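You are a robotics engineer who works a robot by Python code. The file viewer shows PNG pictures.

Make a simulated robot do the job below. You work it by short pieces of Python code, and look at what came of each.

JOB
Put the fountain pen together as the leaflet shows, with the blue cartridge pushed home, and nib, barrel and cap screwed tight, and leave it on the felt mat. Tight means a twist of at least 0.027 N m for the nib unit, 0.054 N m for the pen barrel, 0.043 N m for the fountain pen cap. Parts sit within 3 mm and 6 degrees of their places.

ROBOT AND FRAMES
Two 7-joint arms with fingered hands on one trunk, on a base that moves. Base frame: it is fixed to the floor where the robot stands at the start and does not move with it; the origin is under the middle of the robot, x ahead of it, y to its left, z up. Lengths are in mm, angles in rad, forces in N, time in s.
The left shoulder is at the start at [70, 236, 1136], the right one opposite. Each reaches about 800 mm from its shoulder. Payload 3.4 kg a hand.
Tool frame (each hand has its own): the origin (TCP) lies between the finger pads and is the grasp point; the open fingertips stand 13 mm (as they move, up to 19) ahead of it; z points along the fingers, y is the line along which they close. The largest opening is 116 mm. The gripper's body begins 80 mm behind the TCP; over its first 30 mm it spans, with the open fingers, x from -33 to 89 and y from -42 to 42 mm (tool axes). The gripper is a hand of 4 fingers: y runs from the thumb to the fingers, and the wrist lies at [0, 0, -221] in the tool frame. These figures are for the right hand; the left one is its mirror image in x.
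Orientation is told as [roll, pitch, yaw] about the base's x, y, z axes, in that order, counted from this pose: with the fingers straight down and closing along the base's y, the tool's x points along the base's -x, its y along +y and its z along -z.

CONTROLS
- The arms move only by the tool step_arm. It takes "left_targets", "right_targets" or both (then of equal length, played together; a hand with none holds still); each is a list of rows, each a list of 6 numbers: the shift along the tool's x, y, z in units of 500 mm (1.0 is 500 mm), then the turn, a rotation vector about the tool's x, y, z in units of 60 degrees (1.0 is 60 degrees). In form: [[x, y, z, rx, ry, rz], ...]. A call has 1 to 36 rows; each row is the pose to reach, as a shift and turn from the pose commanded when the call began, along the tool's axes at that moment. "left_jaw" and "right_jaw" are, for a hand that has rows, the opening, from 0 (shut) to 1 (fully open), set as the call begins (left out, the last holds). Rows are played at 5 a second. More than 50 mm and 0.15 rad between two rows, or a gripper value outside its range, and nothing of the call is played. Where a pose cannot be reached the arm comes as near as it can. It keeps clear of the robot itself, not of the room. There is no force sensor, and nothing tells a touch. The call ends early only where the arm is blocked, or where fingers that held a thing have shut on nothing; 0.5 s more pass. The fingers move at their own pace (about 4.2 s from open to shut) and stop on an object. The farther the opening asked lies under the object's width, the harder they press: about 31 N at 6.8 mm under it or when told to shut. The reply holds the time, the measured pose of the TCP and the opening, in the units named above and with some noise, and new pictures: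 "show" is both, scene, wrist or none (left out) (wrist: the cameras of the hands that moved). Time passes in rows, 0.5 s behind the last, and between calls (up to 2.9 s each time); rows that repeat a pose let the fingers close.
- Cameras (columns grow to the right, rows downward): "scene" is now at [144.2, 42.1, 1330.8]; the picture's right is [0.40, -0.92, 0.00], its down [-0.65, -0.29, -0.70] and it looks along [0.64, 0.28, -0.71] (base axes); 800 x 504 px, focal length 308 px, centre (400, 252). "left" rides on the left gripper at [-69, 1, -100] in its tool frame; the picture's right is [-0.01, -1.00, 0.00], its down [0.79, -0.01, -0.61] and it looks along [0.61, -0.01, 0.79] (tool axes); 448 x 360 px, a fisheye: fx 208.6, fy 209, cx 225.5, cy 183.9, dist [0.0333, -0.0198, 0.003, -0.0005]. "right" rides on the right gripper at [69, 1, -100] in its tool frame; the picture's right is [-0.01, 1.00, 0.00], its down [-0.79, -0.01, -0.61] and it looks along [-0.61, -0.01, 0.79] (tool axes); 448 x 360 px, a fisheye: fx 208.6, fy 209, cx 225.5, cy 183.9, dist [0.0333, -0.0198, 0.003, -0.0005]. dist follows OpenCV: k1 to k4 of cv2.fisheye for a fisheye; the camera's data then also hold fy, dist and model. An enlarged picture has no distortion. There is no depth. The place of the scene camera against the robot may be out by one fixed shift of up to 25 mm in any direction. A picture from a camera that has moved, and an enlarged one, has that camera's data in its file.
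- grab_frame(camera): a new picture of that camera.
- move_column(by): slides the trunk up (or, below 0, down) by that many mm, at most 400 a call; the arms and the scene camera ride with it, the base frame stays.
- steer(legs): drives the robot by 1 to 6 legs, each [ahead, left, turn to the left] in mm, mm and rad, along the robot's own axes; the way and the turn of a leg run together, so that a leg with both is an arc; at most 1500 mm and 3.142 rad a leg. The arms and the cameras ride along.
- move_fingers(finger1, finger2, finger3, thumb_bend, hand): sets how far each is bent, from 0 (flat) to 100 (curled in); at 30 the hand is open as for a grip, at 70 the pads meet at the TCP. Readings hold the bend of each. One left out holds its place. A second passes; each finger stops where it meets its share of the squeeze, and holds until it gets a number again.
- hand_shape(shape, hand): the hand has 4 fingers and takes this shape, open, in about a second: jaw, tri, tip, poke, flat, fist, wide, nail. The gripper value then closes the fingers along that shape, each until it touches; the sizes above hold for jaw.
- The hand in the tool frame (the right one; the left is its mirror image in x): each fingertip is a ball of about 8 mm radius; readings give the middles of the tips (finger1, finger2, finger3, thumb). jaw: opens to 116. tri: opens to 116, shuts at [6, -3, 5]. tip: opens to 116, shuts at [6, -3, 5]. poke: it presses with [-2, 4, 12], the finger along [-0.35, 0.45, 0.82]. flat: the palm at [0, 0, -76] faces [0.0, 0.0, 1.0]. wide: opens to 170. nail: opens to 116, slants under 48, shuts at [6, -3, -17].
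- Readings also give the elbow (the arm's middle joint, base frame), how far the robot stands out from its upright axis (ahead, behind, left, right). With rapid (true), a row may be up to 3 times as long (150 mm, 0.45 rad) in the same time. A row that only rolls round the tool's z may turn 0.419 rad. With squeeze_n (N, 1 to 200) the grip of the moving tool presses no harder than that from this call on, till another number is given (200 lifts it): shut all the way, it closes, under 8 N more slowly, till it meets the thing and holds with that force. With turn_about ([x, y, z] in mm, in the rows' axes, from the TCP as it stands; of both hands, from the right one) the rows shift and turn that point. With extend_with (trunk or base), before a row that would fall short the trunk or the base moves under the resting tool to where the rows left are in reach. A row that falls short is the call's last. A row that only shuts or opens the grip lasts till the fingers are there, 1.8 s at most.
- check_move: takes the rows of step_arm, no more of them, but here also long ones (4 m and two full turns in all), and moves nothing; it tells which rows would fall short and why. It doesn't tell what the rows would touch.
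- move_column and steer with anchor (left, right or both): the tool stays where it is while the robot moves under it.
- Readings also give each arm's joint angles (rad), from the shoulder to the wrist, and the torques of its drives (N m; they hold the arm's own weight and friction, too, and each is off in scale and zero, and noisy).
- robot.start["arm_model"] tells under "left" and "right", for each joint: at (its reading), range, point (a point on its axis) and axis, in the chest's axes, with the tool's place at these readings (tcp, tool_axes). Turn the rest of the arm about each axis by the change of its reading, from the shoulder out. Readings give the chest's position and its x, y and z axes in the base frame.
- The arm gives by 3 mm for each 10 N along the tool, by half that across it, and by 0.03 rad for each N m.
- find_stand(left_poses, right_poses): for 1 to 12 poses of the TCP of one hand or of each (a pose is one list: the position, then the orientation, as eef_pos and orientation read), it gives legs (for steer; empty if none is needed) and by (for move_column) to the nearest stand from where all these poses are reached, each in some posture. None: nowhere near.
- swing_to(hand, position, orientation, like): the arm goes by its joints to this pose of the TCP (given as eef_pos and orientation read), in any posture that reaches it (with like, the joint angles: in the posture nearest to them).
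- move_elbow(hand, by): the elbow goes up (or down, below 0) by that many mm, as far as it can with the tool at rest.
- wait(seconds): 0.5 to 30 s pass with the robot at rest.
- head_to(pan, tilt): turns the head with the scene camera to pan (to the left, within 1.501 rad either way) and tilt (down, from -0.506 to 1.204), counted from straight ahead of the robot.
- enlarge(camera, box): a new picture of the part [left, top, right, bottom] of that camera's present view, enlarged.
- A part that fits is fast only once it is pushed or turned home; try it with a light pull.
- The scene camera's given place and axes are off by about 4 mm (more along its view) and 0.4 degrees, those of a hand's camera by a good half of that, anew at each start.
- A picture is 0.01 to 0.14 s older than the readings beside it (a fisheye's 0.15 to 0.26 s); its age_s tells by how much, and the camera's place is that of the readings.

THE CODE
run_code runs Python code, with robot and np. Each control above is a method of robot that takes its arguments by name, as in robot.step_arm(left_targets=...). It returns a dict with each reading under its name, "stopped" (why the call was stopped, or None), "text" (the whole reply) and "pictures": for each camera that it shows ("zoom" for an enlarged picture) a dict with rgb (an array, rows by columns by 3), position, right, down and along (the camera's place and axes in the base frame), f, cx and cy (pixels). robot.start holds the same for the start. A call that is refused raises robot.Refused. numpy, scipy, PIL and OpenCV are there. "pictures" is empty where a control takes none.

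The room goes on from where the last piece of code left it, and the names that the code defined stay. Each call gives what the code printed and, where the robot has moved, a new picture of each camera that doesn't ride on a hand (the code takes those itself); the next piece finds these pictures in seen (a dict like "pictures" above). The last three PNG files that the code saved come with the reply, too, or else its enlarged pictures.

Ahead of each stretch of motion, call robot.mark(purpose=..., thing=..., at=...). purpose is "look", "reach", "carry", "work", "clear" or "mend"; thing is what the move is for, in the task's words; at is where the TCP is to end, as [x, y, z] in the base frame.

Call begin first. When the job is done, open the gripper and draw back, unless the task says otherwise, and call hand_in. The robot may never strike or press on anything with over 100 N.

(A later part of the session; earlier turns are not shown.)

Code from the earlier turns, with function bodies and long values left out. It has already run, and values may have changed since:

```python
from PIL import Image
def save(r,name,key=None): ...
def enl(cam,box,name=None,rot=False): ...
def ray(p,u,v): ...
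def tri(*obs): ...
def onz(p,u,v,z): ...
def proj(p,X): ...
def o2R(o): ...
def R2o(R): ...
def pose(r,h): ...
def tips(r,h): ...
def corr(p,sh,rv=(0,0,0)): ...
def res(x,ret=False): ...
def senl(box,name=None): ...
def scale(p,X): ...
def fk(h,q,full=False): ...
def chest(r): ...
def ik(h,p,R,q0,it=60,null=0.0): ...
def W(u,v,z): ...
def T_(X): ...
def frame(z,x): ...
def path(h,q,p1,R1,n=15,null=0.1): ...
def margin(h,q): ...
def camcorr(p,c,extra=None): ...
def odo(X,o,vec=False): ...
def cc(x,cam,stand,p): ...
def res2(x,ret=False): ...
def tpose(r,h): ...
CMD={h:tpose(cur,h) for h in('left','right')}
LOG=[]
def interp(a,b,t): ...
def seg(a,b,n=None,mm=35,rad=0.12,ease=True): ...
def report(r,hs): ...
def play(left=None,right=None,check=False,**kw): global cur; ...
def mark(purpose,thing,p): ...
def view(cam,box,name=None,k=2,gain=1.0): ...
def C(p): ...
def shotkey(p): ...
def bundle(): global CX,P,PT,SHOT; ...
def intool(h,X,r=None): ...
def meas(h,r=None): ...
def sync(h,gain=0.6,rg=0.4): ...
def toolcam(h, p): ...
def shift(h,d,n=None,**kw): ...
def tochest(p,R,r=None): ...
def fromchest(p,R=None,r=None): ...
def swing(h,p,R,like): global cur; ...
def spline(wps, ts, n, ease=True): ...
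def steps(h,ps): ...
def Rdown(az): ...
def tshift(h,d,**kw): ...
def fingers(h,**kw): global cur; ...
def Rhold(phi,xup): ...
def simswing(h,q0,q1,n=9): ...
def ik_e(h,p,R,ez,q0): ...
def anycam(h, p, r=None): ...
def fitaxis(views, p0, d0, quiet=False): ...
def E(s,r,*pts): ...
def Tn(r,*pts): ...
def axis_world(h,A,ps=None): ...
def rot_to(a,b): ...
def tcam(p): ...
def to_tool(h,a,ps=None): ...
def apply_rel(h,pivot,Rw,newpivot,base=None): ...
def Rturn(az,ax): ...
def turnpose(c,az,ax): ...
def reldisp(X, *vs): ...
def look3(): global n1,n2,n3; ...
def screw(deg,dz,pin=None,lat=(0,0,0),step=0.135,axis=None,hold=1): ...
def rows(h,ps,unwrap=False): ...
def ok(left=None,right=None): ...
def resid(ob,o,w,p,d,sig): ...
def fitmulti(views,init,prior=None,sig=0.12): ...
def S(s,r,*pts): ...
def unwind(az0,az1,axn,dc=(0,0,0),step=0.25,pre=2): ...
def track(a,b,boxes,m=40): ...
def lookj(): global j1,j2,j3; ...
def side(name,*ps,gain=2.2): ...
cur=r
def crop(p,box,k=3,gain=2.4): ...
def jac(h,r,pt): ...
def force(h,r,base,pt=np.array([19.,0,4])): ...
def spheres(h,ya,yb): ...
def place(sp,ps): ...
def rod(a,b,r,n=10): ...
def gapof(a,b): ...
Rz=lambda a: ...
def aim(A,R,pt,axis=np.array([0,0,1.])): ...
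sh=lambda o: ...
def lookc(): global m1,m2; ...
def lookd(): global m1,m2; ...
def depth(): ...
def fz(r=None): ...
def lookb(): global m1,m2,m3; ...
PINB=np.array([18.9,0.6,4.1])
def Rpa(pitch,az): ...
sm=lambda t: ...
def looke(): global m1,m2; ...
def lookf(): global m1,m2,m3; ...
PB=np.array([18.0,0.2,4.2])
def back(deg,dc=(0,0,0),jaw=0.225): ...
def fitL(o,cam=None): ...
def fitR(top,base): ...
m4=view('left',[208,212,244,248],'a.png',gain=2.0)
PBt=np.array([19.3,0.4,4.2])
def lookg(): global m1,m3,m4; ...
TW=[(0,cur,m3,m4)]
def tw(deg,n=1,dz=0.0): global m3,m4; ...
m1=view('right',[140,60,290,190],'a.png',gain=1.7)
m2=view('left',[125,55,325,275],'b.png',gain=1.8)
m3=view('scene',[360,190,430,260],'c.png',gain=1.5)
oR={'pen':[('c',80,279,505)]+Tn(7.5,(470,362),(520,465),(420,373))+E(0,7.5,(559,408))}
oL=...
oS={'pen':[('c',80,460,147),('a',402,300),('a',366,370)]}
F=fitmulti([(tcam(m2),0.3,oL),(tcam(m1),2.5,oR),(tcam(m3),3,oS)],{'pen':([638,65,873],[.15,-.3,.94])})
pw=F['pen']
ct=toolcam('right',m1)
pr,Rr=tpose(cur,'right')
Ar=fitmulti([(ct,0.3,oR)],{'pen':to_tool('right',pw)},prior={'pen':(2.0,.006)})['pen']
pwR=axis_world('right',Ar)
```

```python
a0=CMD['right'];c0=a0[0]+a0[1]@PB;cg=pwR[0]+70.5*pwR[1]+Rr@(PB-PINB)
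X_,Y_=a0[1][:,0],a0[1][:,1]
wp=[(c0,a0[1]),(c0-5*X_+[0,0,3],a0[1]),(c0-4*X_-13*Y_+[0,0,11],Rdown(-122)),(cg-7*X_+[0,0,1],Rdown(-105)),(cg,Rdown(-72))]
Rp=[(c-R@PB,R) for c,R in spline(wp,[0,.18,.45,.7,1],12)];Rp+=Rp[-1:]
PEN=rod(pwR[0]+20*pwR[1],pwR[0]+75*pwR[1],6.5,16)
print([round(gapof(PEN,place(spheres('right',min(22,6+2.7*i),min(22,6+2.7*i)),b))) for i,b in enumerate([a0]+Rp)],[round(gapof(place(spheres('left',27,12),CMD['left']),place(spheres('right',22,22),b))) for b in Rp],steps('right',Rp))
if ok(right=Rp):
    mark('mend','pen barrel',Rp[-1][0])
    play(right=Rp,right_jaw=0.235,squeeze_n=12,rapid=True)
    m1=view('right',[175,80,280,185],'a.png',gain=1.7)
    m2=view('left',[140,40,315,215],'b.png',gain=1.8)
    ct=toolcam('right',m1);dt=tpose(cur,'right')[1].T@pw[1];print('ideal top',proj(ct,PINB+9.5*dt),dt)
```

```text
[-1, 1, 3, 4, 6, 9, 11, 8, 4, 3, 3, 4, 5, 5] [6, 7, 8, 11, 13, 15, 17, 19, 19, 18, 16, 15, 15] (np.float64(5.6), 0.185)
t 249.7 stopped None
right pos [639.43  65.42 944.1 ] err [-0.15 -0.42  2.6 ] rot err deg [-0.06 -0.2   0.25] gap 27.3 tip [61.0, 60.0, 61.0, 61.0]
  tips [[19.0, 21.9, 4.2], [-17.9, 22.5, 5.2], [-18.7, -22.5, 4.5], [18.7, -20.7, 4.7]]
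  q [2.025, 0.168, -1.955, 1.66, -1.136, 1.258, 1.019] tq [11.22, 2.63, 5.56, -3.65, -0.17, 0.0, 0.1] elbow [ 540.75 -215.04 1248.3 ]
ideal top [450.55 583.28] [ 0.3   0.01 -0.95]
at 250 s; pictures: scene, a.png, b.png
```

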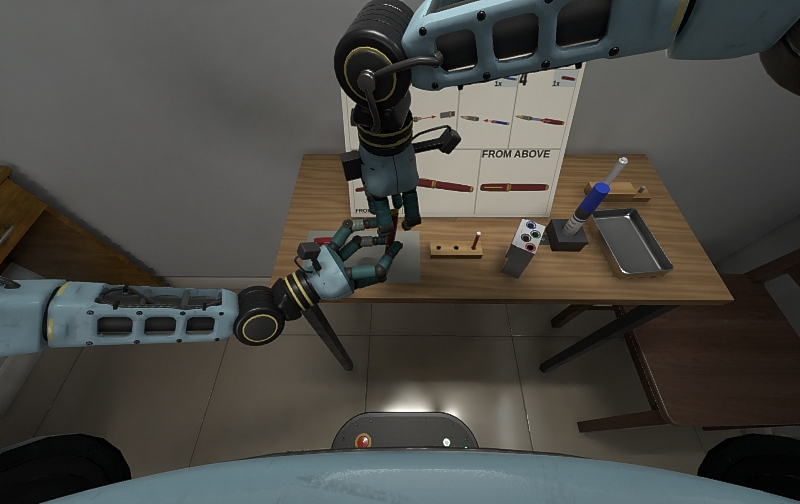

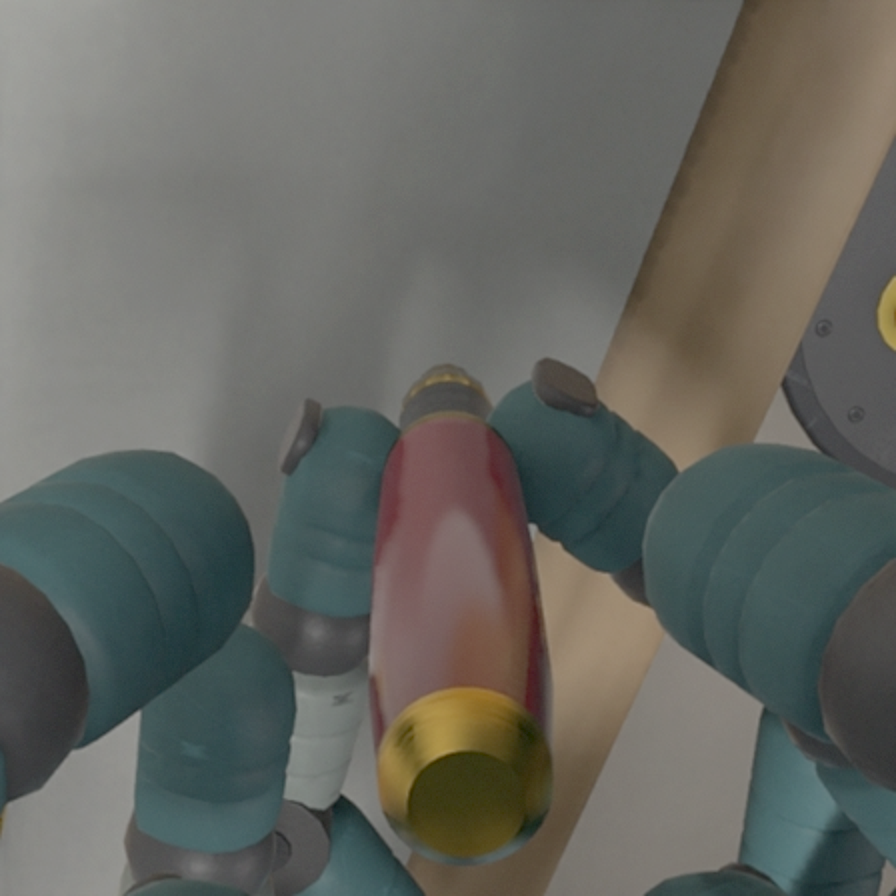

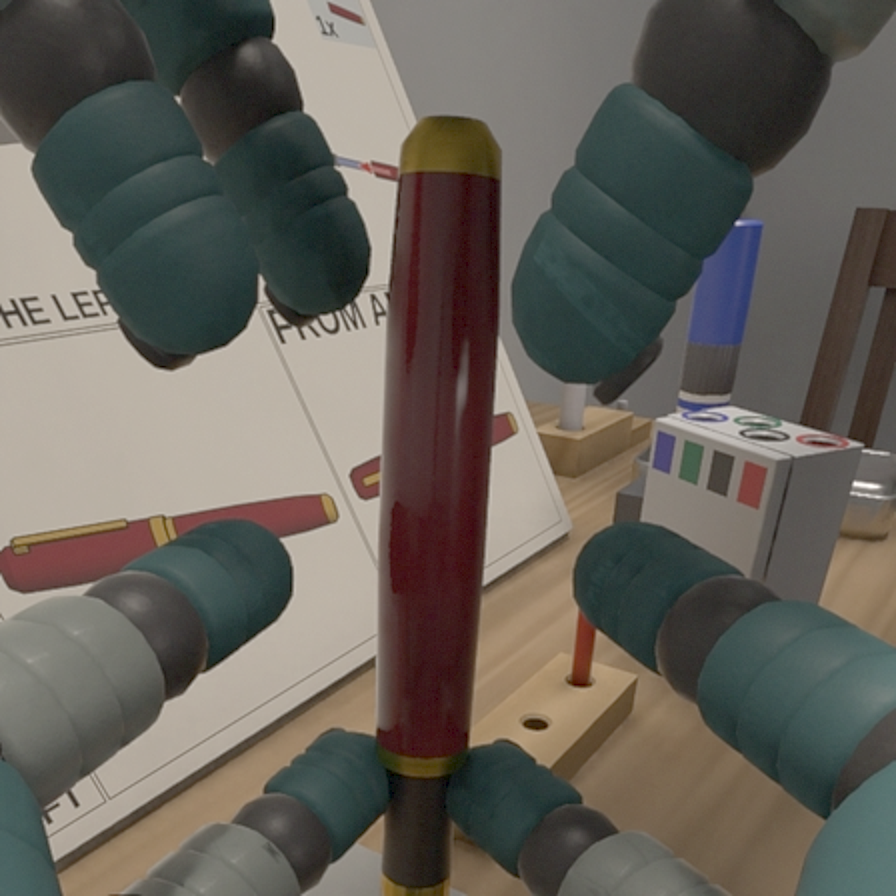

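```python
o1,o2=m1,m2
m1=view('right',[175,80,280,185],'a.png',gain=1.7)
m2=view('left',[140,40,315,215],'b.png',gain=1.8)
print(track(o1,m1,[(370,680,560,870)]),track(o2,m2,[(390,110,510,200)]))
oR={'pen':[('c',80,466,803)]+Tn(7.5,(376,520),(529,520),(371,600),(542,600))+E(0,7.5,(448,418))}
oL={'pen':[('c',80,452,118)]+E(0,7.5,(423,760))+E(-3,7.5,(422,777))+E(-25,6,(413,888))+Tn(7.5,(377,730),(470,730),(378,560),(484,560))+Tn(5.9,(383,860),(447,860))}
F=fitmulti([(tcam(o2),0.3,oL),(tcam(o1),2.5,oR)],{'pen':([638,65,873],[.04,-.15,.98])})
pw=F['pen'];print('left tool',to_tool('left',pw),'tilt',np.degrees(np.arccos(pw[1][2])))
pr,Rr=tpose(cur,'right')
Ar=fitmulti([(toolcam('right',o1),0.3,oR)],{'pen':to_tool('right',pw)},prior={'pen':(2.0,.006)})['pen'];s=(4.3-Ar[0][2])/Ar[1][2];print('at pinch level s',s,Ar[0]+s*Ar[1])
```

```text
[(0, 0, 0.99)] [(0, 0, 0.98)]
cost 13.4 n 31 shifts [-0.01 -0.01  0.01  0.74  0.47 -1.03] worst [11 15  6] [5.78 2.77 2.48]
pen [637.78  67.25 874.08] [0.04, -0.136, 0.99] sd ang [0.28 0.15]
left tool (array([9.49, 1.4 , 6.94]), array([-0.98, -0.04,  0.19])) tilt 8.15270898489646
cost 3.4 n 16 shifts [ 0.01 -0.    0.04] worst [ 4  3 13] [2.02 2.01 1.23]
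pen [-2.72  1.33 67.57] [0.147, 0.003, -0.989] sd ang [0.18 0.24]
at pinch level s 63.964081667473955 [6.7  1.54 4.3 ]
at 250 s; pictures: a.png, b.png
```

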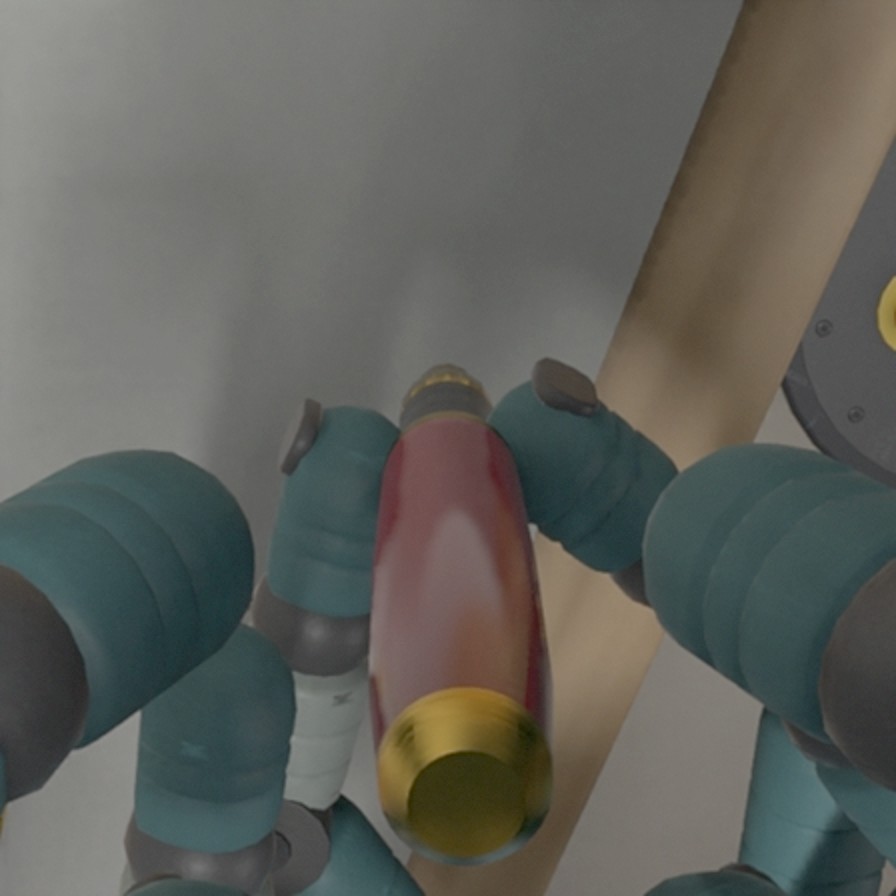

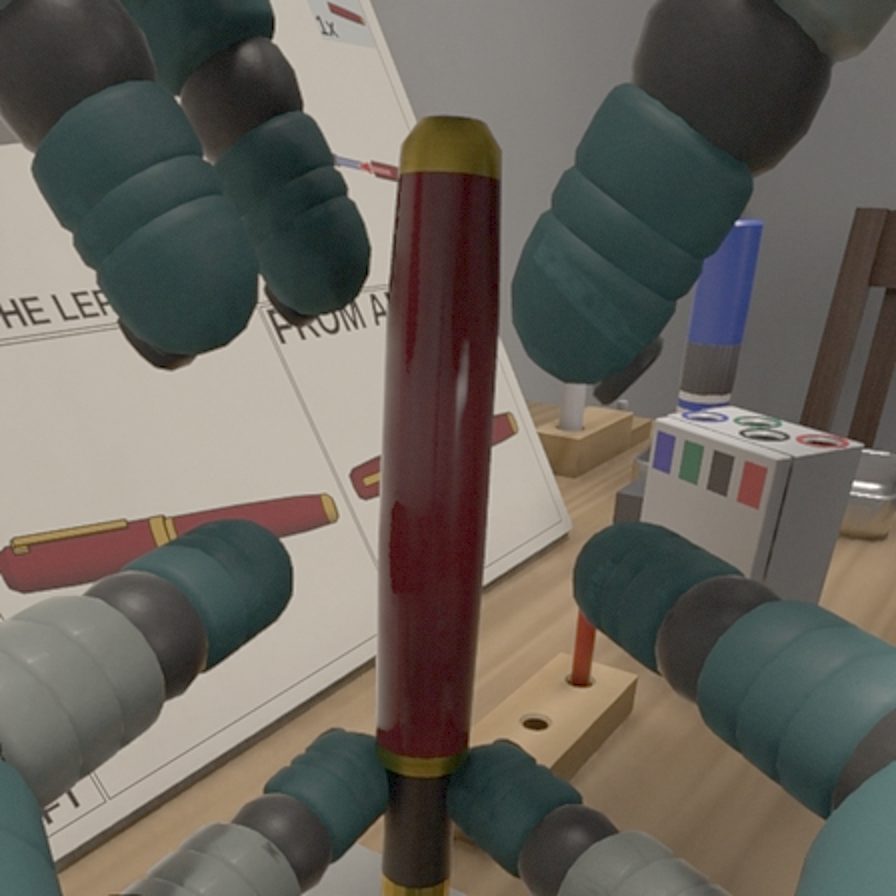

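```python
cl=tcam(o2)
def hgt(c,u,v,X):
    o,d=ray(c,u,v);t=((X-o)[:2]@d[:2])/(d[:2]@d[:2]);return o+t*d
for px,t in(((312,260),3),((178,278),2),((595,303),1)): X=pr+Rr@np.array(cur['right_fingertips'][t]);print(X,hgt(cl,*px,X))
print('top',hgt(cl,452,118,pw[0]+80*pw[1]))
ps=tshift('right',[-11.1,0.5,-5.5],n=3)
play(right=ps+ps[-1:])
looke()
ct=toolcam('right',m1);print('ideal top',proj(ct,np.array([18.7,1,4.3])+10.5*Ar[1]),scale(ct,[20,0,-6]))
```

```text
[664.96  54.14 939.5 ] [665.23  54.38 937.68]
[654.95  90.23 939.63] [654.21  89.41 938.51]
[612.47  75.37 938.8 ] [612.53  75.4  937.83]
top [641.02  56.4  953.29]
t 250.7 stopped None
right pos [635.5   75.74 947.7 ] err [-0.17 -0.51  0.7 ] rot err deg [-0.22 -0.25  0.02] gap 27.3 tip [61.0, 60.0, 61.0, 61.0]
  tips [[19.0, 21.9, 4.2], [-17.9, 22.5, 5.2], [-18.7, -22.5, 4.5], [18.7, -20.7, 4.7]]
  q [2.028, 0.136, -1.939, 1.641, -1.124, 1.269, 1.037] tq [11.47, 2.69, 6.03, -3.31, -0.1, 0.08, 0.03] elbow [ 542.68 -206.05 1248.6 ]
ideal top [456.02 607.92] 0.06489591088880742
at 251 s; pictures: scene, a.png, b.png
```

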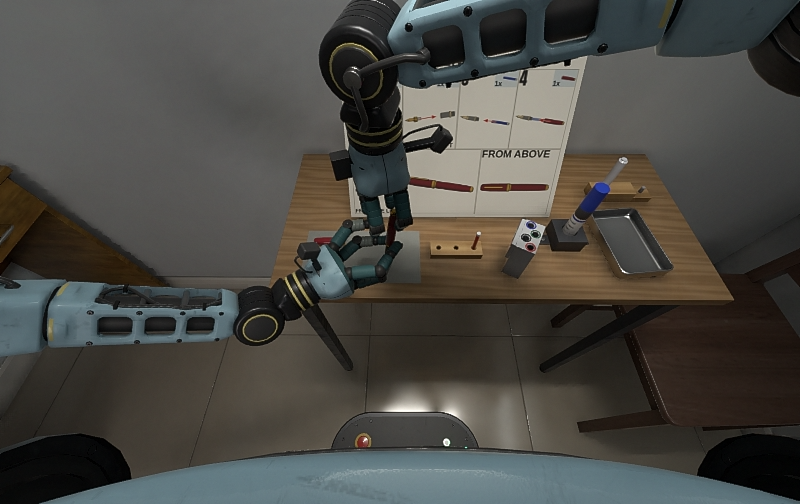

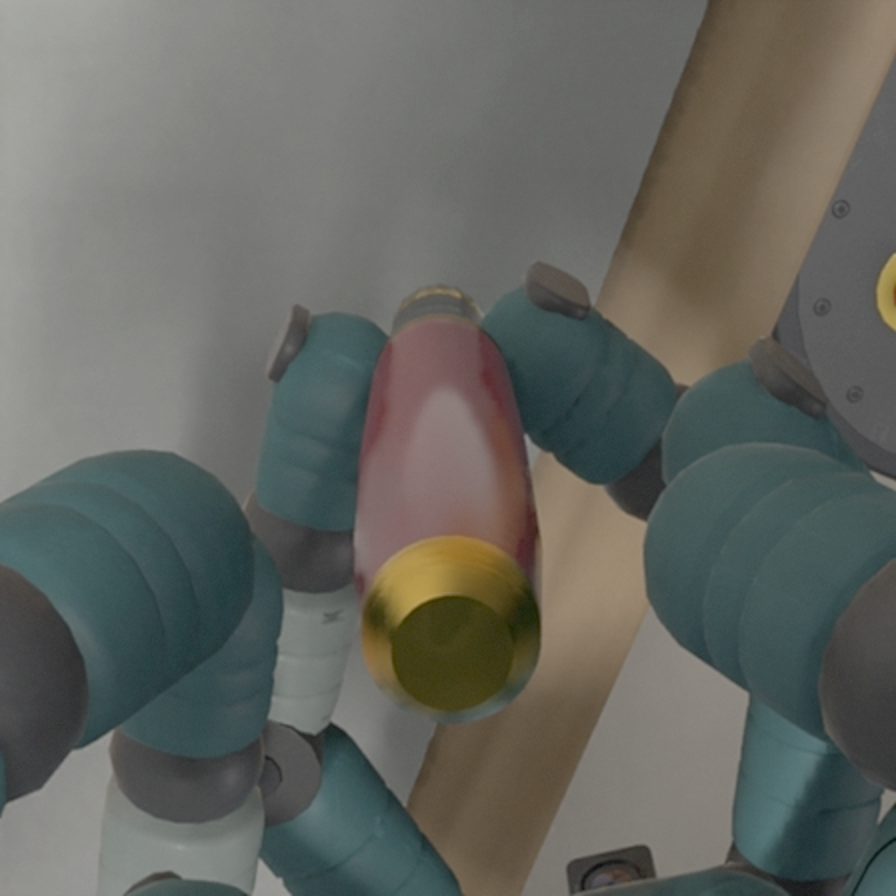

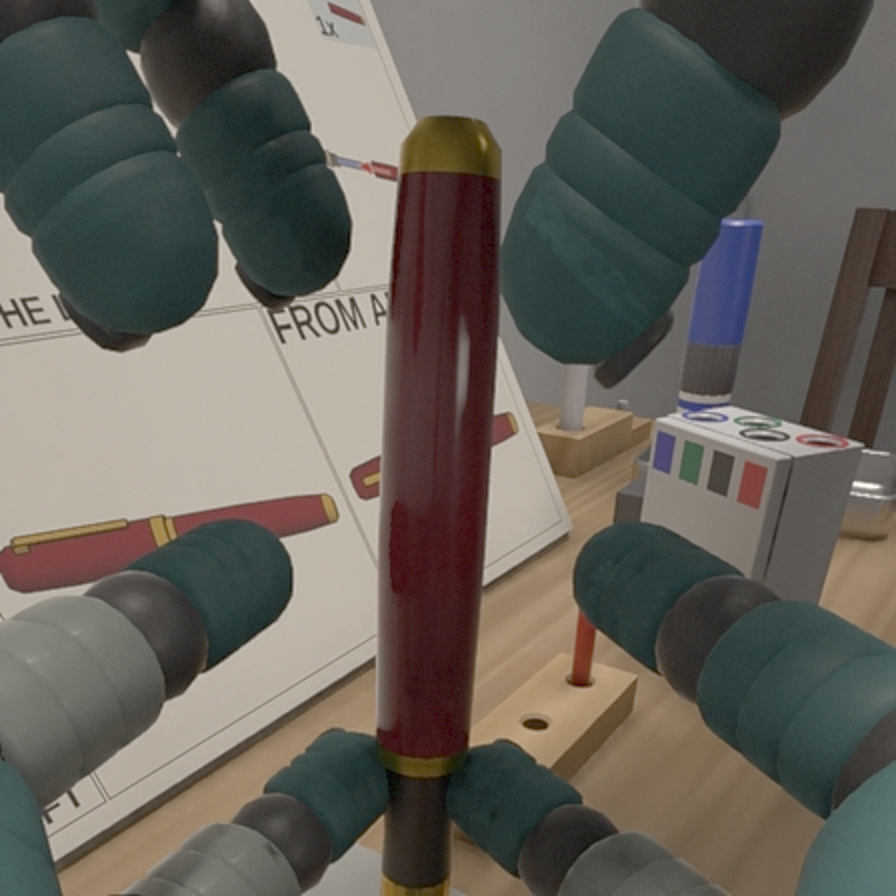

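```python
t_=onz(ct,453,653,-8);g_=t_-11*Ar[1];print(t_,g_)
ps=tshift('right',g_-[18.8,0.9,4.3],n=1)
play(right=ps*7,right_jaw=0,squeeze_n=12)
looke()
ct=toolcam('right',m1);print('ideal top',proj(ct,np.array([18.7,1,4.3])+11*Ar[1]))
```

```text
[18.01  0.82 -8.  ] [16.39  0.78  2.88]
t 252.6 stopped None
right pos [634.67  77.98 949.3 ] err [-0.37 -0.61  0.88] rot err deg [-0.11 -0.22  0.02] gap 5.1 tip [66.0, 72.0, 71.0, 68.0]
  tips [[18.4, 13.3, 3.6], [-19.4, 5.1, 4.4], [-19.5, -7.7, 4.0], [17.7, -8.6, 4.5]]
  q [2.032, 0.134, -1.936, 1.641, -1.122, 1.271, 1.038] tq [11.67, 3.67, 5.99, -3.36, -0.09, 0.12, 0.03] elbow [ 538.21 -204.94 1246.2 ]
ideal top [454.12 610.76]
at 253 s; pictures: scene, a.png, b.png
```

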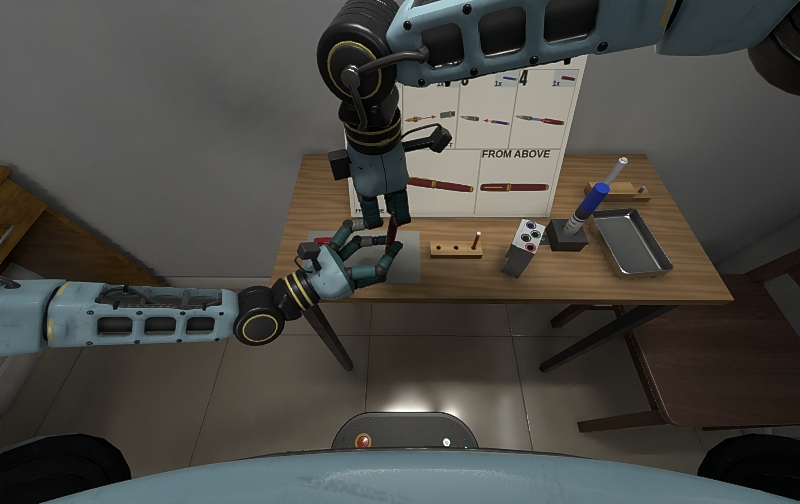

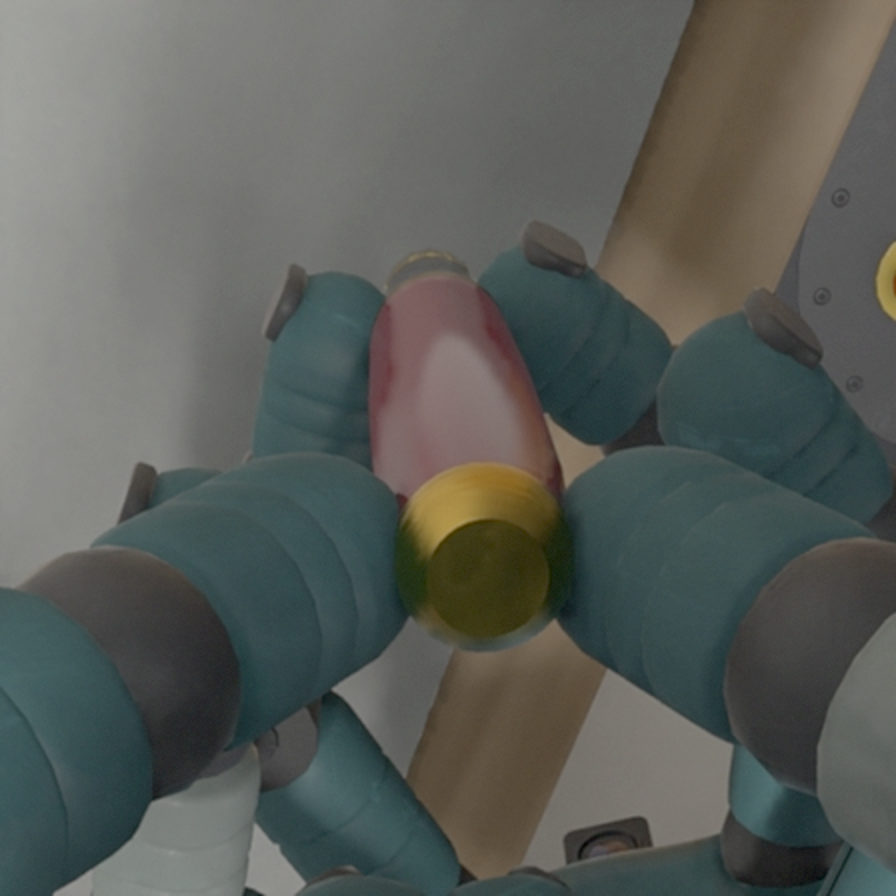

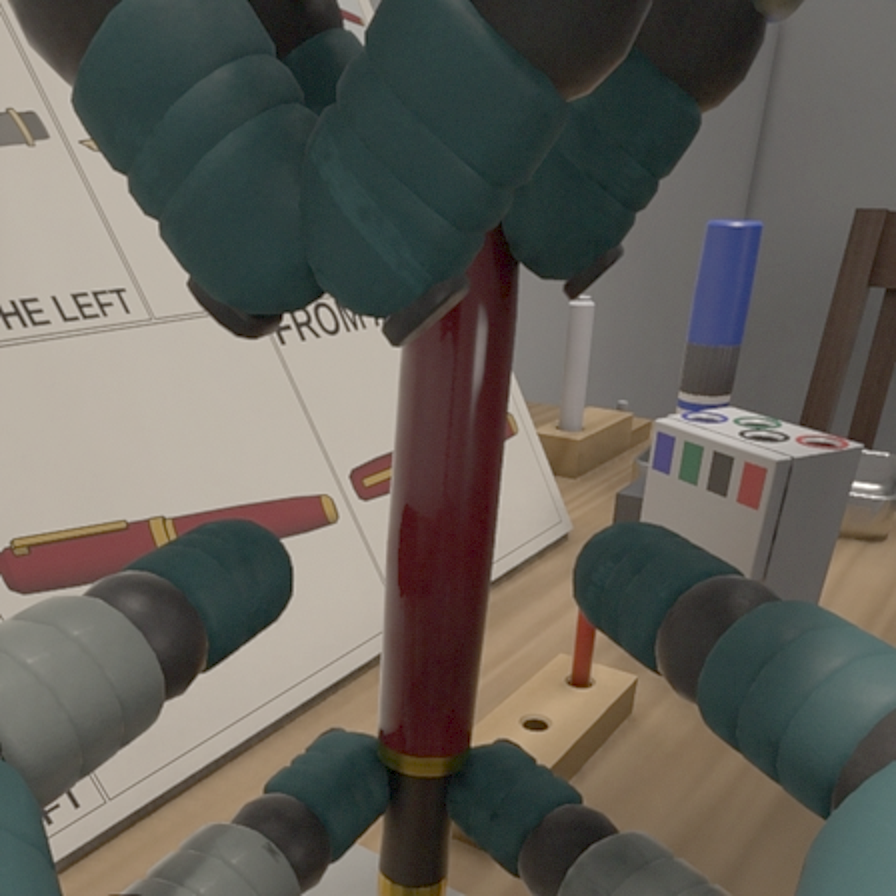

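```python
oR={'pen':[('c',80,488,578)]+Tn(7.5,(370,370),(524,360),(370,430),(548,420))+E(0,7.5,(435,278))}
oL={'pen':E(0,7.5,(424,758))+E(-3,7.5,(423,775))+E(-25,6,(411,887))+Tn(7.5,(379,730),(472,730),(387,560),(493,560))+Tn(5.9,(381,860),(445,860))+[('a',456,360)]}
F=fitmulti([(tcam(m2),0.3,oL),(tcam(m1),2.5,oR)],{'pen':pw})
pw=F['pen'];pl,Rl=tpose(cur,'left')
AP=(np.array([26.,0,4.0]),np.array([-1.,0,0]))
Lt=aim(AP,CMD['left'][1],pw[0]+0.6*(CMD['left'][0]-pl),pw[1])
Lp=[CMD['left']]*3+seg(CMD['left'],Lt,n=4);Lp+=Lp[-1:]
print(Lt[0],[round(gapof(place(spheres('left',23,23),a),place(spheres('right',11,6),CMD['right']))) for a in Lp],round(gapof(place(spheres('left',13,13),Lt),place(spheres('right',11,6),CMD['right']))))
if ok(left=Lp):
    mark('mend','pen barrel',Lt[0])
    play(left=Lp,left_jaw=0.25)
    looke()
    m2=view('left',[140,60,315,235],'b.png',gain=1.8)
    m3=view('scene',[360,190,430,260],'c.png',gain=1.5)
```

```text
cost 9.6 n 29 shifts [-0.01  0.02  0.03  0.87 -1.79 -3.6 ] worst [8 7 6] [4.85 1.87 1.83]
pen [638.22  66.09 873.5 ] [0.015, -0.157, 0.987] sd ang [0.22 0.16]
[636.34  65.09 899.93] [24, 24, 24, 21, 16, 10, 7, 7] 5
t 254.8 stopped None
left pos [637.63  65.63 897.6 ] err [ 1.29  0.53 -2.33] rot err deg [-0.11  0.04  0.48] gap 21.9 jaw [60.0, 64.0, 67.0, 60.0]
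  tips [[-18.9, 21.8, 4.2], [18.9, 15.9, 7.2], [18.6, -11.9, 4.3], [-18.9, -22.0, 4.7]]
  q [1.187, 1.075, -1.955, 2.234, 1.868, 0.433, 0.661] tq [10.07, 1.36, 7.47, 3.22, -0.48, 0.79, -0.01] elbow [ 425.98  505.62 1069.8 ]
at 256 s; pictures: scene, a.png, b.png, c.png
```

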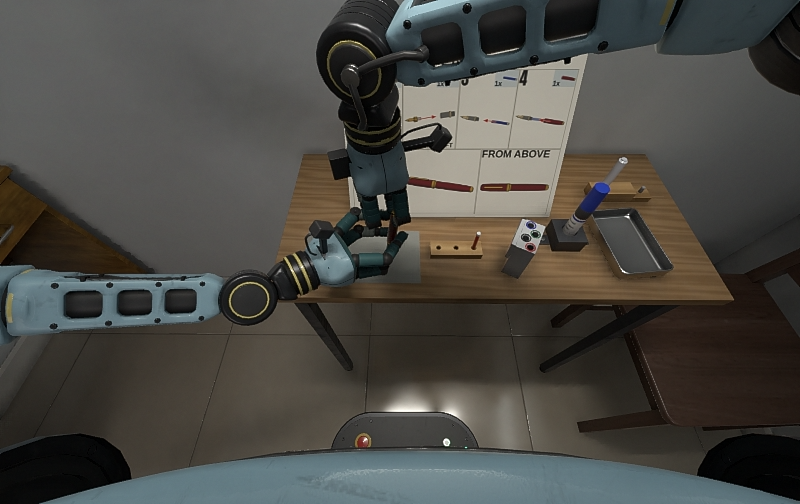

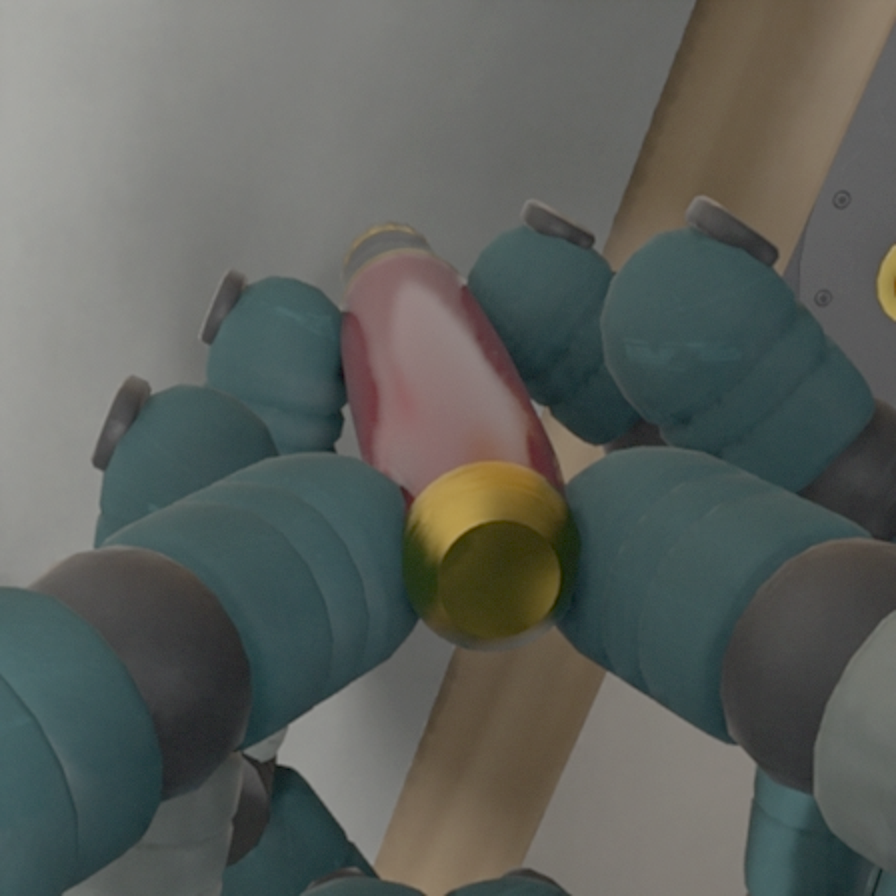

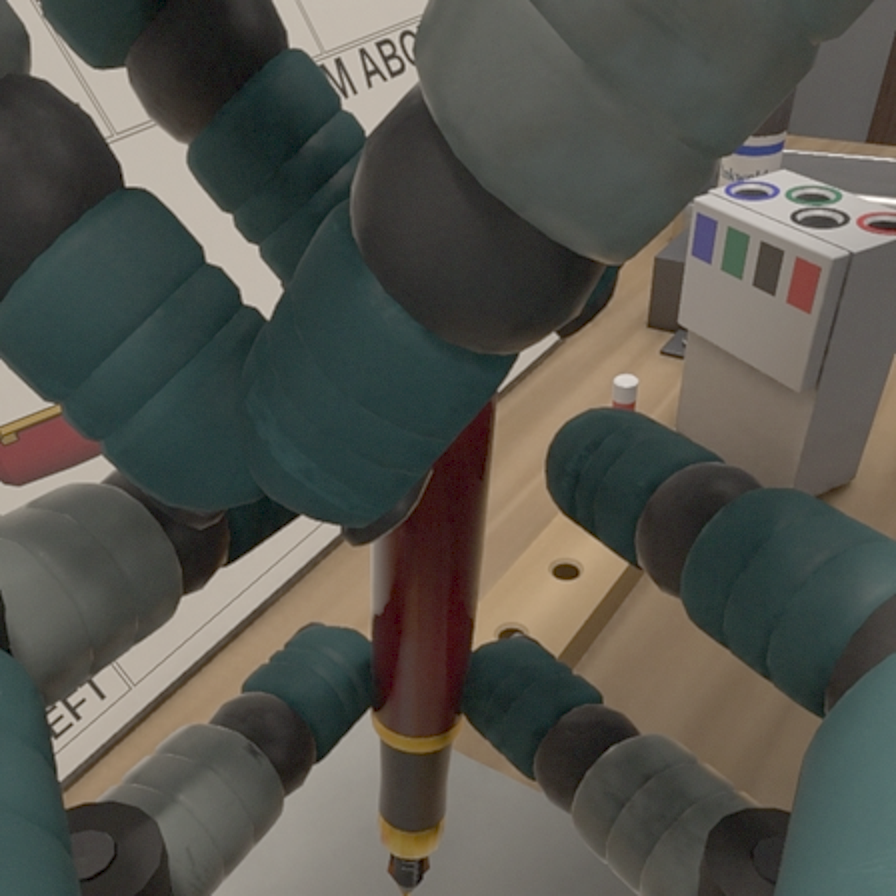

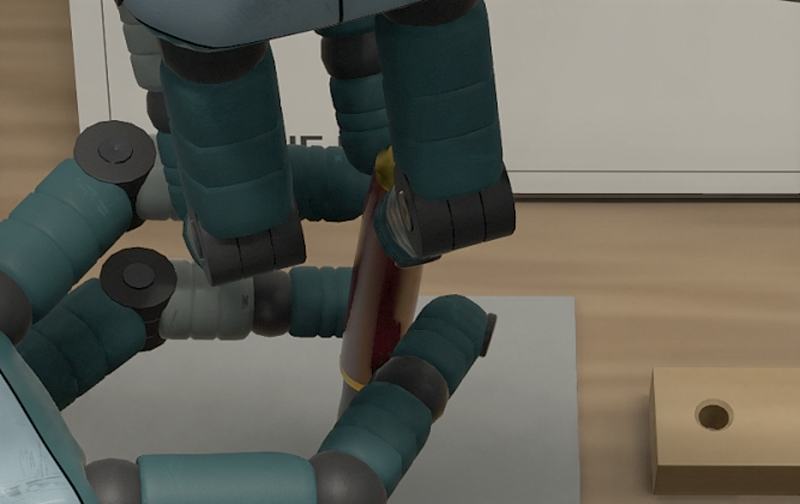

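```python
m1=view('right',[175,80,280,185],'a.png',gain=1.7)
m2=view('left',[165,120,290,245],'b.png',gain=1.8)
g=robot.grab_frame(camera='left');print([k for k in g])
```

```text
['stopped', 'text', 'taken', 'pictures']
at 258 s; pictures: a.png, b.png
```

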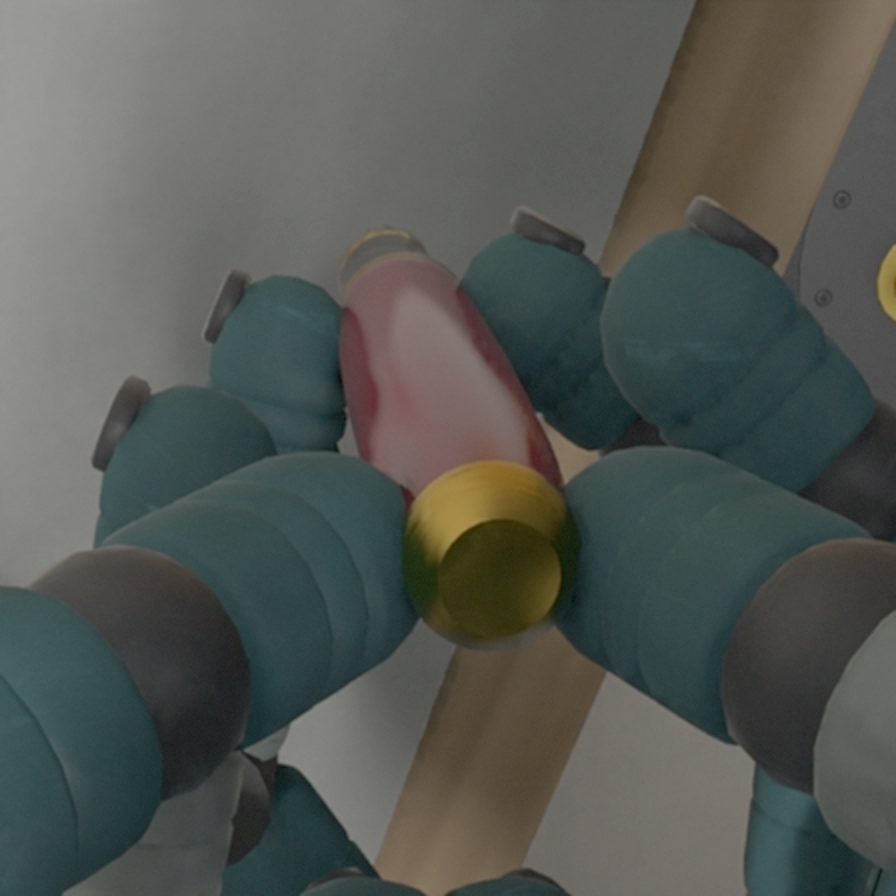

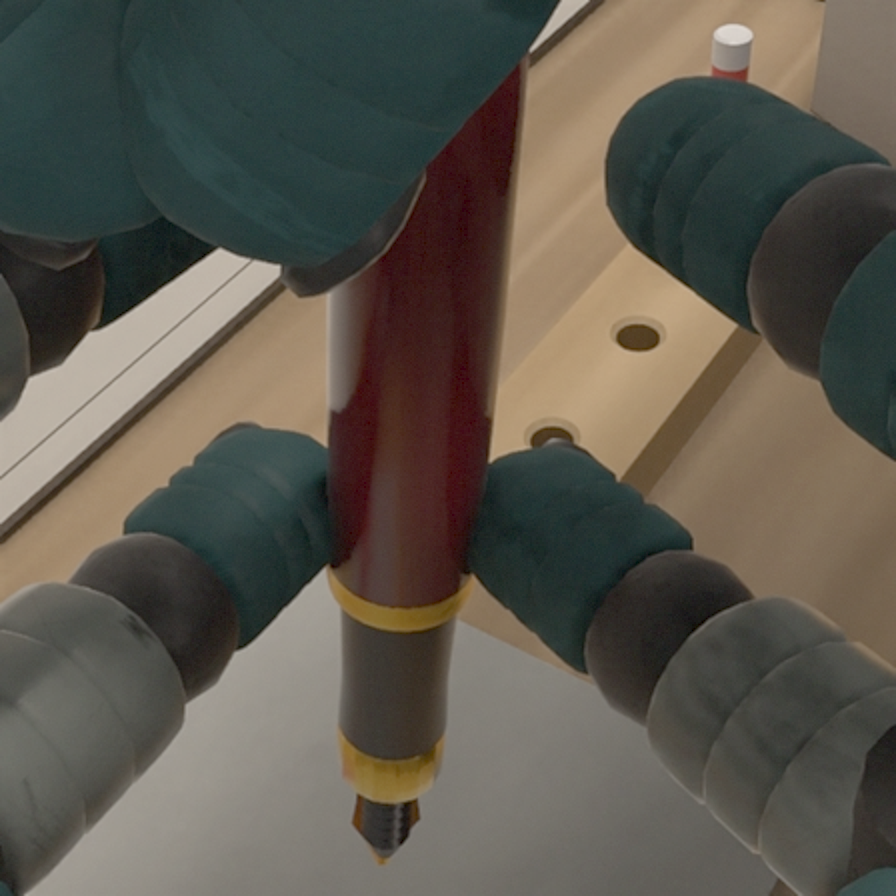

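```python
def fitB(o,cam,init=([26,2,5],[-1,0,0]),prior=(10,.3)):
    A=fitmulti([(toolcam('left',cam),0.3,{'pen':o})],{'pen':init},prior={'pen':prior})['pen']
    for x in(19,-19): s=(x-A[0][0])/A[1][0];print(' pair x',x,'s',round(s,1),A[0]+s*A[1])
    return A
oL=E(0,7.5,(400,608),(350,595),(450,599))+E(-3,7.5,(398,633))+E(-25,6,(390,760))+E(-33,6,(387,804))+Tn(7.5,(329,330),(503,330),(329,430),(493,430),(520,130))+Tn(5.9,(339,710),(446,710))
A_=fitB(oL,m2)
oR={'pen':[('c',80,499,578)]+Tn(7.5,(339,340),(496,340),(347,410),(534,405))+E(0,7.5,(400,255))}
F=fitmulti([(tcam(m2),0.3,{'pen':oL}),(tcam(m1),2.5,oR)],{'pen':pw});A=to_tool('left',F['pen'])
for x in(19,-19): s=(x-A[0][0])/A[1][0];print(' pair x',x,'s',round(s,1),A[0]+s*A[1])
```

```text
cost 4.7 n 21 shifts [ 0. -0. -0.] worst [10  0  9] [2.48 1.74 1.31]
pen [22.96  2.09  5.18] [-0.997, -0.05, -0.055] sd ang [0.14 0.42]
 pair x 19 s 4.0 [19.    1.89  4.97]
 pair x -19 s 42.1 [-19.    -0.01   2.89]
cost 7.4 n 32 shifts [-0.    0.01  0.01  0.15 -1.03 -0.9 ] worst [18 10  9] [2.82 1.95 1.54]
pen [641.79  65.92 873.89] [-0.052, -0.139, 0.989] sd ang [0.2  0.14]
 pair x 19 s 4.4 [19.    1.72  5.12]
 pair x -19 s 42.5 [-19.    -0.14   3.14]
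at 258 s; pictures: none, as the robot has not moved
```

```python
pw=F['pen'];pl,Rl=tpose(cur,'left')
AP=(np.array([27.3,0,4.2]),np.array([-1.,0,0]))
dmid=pw[1]*0.6+0.4*(CMD['left'][1]@[-1,0,0]);dmid/=np.linalg.norm(dmid)
Lt=aim(AP,CMD['left'][1],pw[0]+70*pw[1]-70*dmid+0.3*(CMD['left'][0]-pl),dmid);print(Lt[0]-CMD['left'][0],round(gapof(place(spheres('left',13,13),Lt),place(spheres('right',11,6),CMD['right']))))
Lp=[CMD['left']]*3+seg(CMD['left'],Lt,n=2);Lp+=Lp[-1:]
play(left=Lp,left_jaw=0.29)
m1=view('right',[175,80,280,185],'a.png',gain=1.7)
m2=view('left',[165,120,290,245],'b.png',gain=1.8)
```

```text
[0.19 0.68 2.12] 3
t 267.6 stopped None
left pos [638.04  64.71 900.6 ] err [ 1.5  -1.06 -1.45] rot err deg [-0.1   0.15  0.03] gap 25.7 jaw [59.0, 63.0, 67.0, 58.0]
  tips [[-19.7, 24.2, 2.9], [18.5, 17.0, 6.8], [19.0, -12.9, 4.5], [-19.5, -25.5, 5.3]]
  q [1.169, 1.075, -1.946, 2.224, 1.784, 0.449, 0.705] tq [9.93, 2.04, 6.6, 2.86, -0.32, 0.64, -0.06] elbow [ 426.79  507.39 1065.  ]
at 268 s; pictures: scene, a.png, b.png
```

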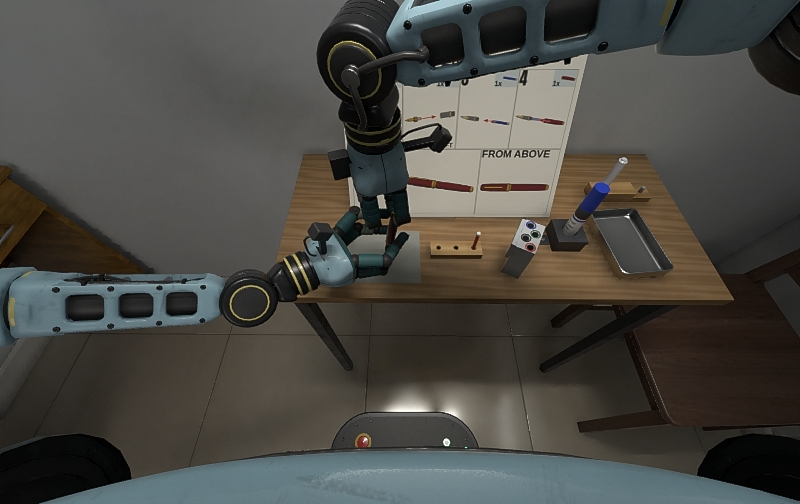

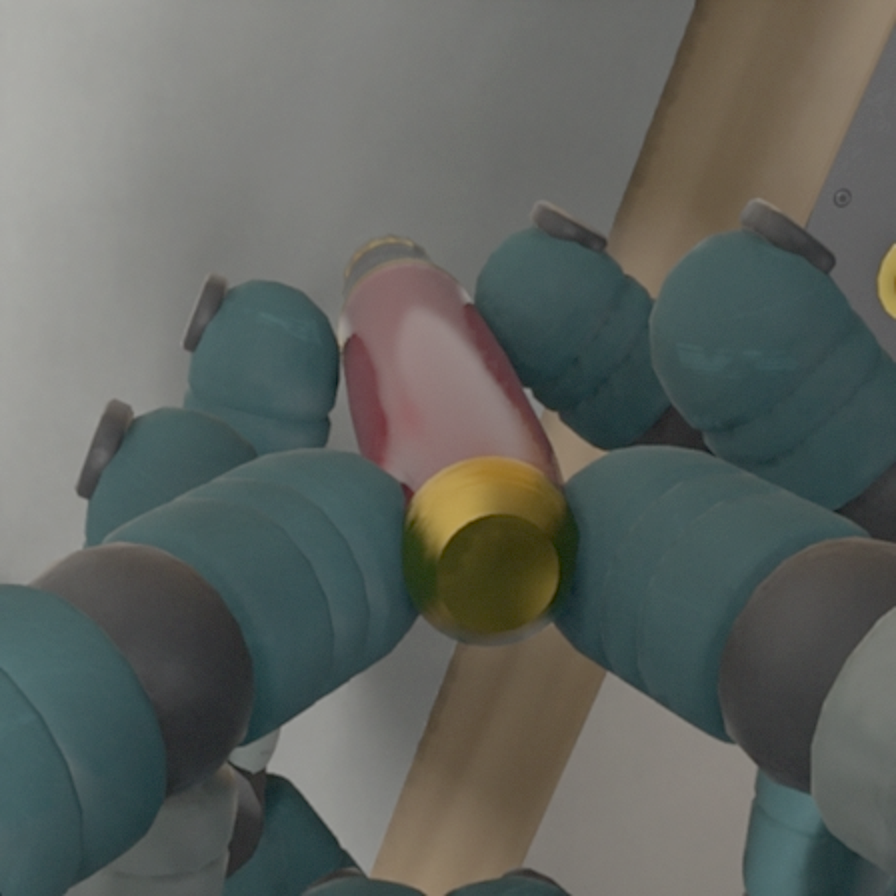

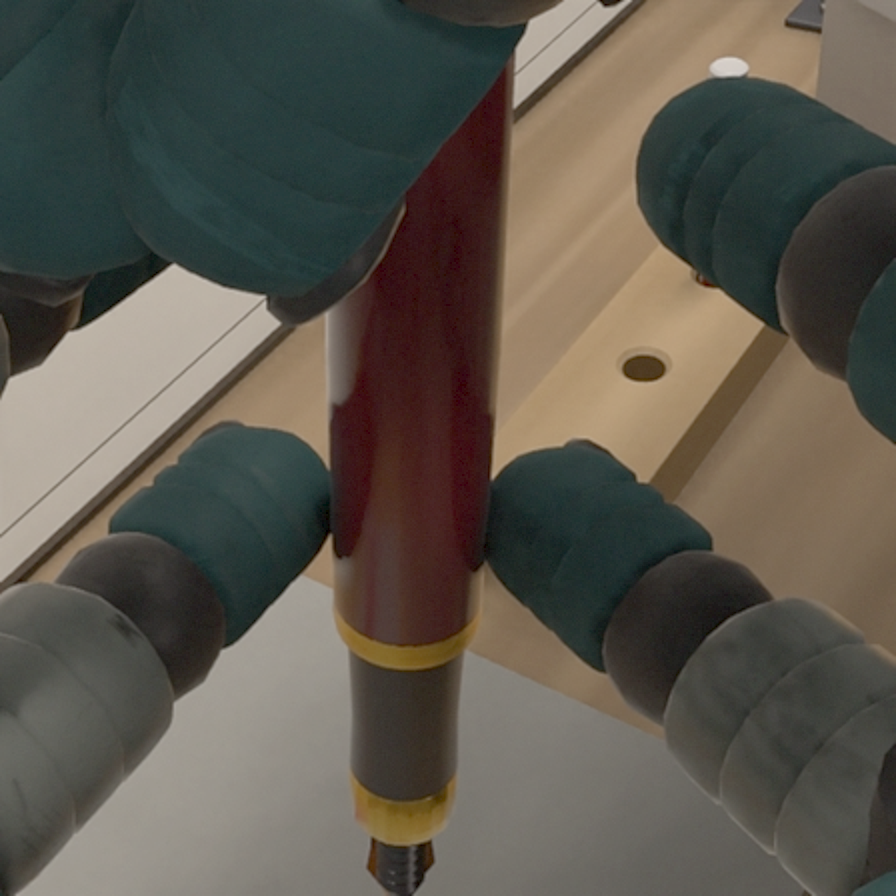

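```python
oL=E(0,7.5,(407,646),(358,634),(457,634))+E(-3,7.5,(406,671))+E(-25,6,(403,802))+E(-33,6,(402,845))+Tn(7.5,(326,340),(498,340),(329,430),(493,430),(508,130),(335,600),(481,600))+Tn(5.9,(350,750),(458,750))
A_=fitB(oL,m2)
zB=(A_[0]+(19-A_[0][0])/A_[1][0]*A_[1])[2];zA=(A_[0]+(-19-A_[0][0])/A_[1][0]*A_[1])[2]
if abs(zB-5)<1.8 and abs(zA-4.3)<1.8:
    play(left=[CMD['left']]*7,left_jaw=0)
    m1=view('right',[175,80,280,185],'a.png',gain=1.7)
    m2=view('left',[165,120,290,245],'b.png',gain=1.8)
```

```text
cost 5.7 n 23 shifts [-0.  0.  0.] worst [ 3 13 11] [1.73 1.62 1.45]
pen [27.52  1.92  4.24] [-1.0, -0.015, -0.006] sd ang [0.14 0.48]
 pair x 19 s 8.5 [19.    1.79  4.19]
 pair x -19 s 46.5 [-19.     1.2    3.96]
t 272.2 stopped stopped in row 4 (left hand): the held thing left the tool; the commanded pose is now the measured one
left pos [638.13  64.69 900.7 ] err [ 1.6  -1.09 -1.35] rot err deg [-0.16  0.14  0.15] gap 0.0 jaw [67.0, 71.0, 69.0, 70.0]
  tips [[-18.9, 12.2, 5.4], [19.4, 5.8, 4.8], [18.6, -9.9, 4.9], [-19.8, -5.5, 4.5]]
  q [1.169, 1.075, -1.946, 2.224, 1.784, 0.449, 0.705] tq [9.56, 2.1, 6.32, 3.05, -0.32, 0.56, -0.05] elbow [ 426.79  507.39 1065.  ]
clock: 272.2
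left_eef_pos: [608.3, 203.4, 900.7]
left_orientation: [0.733, -1.425, -1.505]
left_finger_gap: 0.0
left_shape: jaw
left_bend: [67.0, 71.0, 69.0, 70.0]
left_fingertips: [[-18.9, 12.2, 5.4], [19.4, 5.8, 4.8], [18.6, -9.9, 4.9], [-19.8, -5.5, 4.5]]
left_joint angles: [1.169, 1.075, -1.946, 2.224, 1.784, 0.449, 0.705]
left_joint torques: [9.56, 2.1, 6.32, 3.05, -0.32, 0.56, -0.05]
left_elbow: [304.8, 588.8, 1065.0]
right_eef_pos: [600.9, 215.4, 948.7]
right_orientation: [-0.003, 0.005, 2.107]
right_finger_gap: 4.8
right_shape: tip
right_bend: [67.0, 72.0, 71.0, 68.0]
right_fingertips: [[18.5, 13.2, 4.8], [-19.4, 5.1, 4.4], [-19.1, -5.7, 4.2], [18.2, -9.1, 3.9]]
right_joint angles: [2.032, 0.134, -1.936, 1.641, -1.122, 1.272, 1.038]
right_joint torques: [11.35, 2.92, 5.77, -3.46, -0.11, 0.09, 0.1]
right_elbow: [570.2, -80.4, 1248.2]
left joints allow a turn about the tool's z of: [3.84, -3.665]
trunk travel left (down, up): [-642.0, 298.0]
robot x, y, heading: [206.1, 87.6, 0.229]
stands out: [471.0, 263.0, 533.0, 306.0]
chest position: [209.1, 89.5, 1135.2]
chest axes: [[0.9749, 0.2224, -0.0025], [-0.2224, 0.9749, -0.001], [0.0022, 0.0015, 1.0]]
head pan, tilt: [0.0, 1.0]
stopped in row 4 (left hand): the held thing left the tool; the commanded pose is now the measured one
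at 272 s; pictures: scene, a.png, b.png
```

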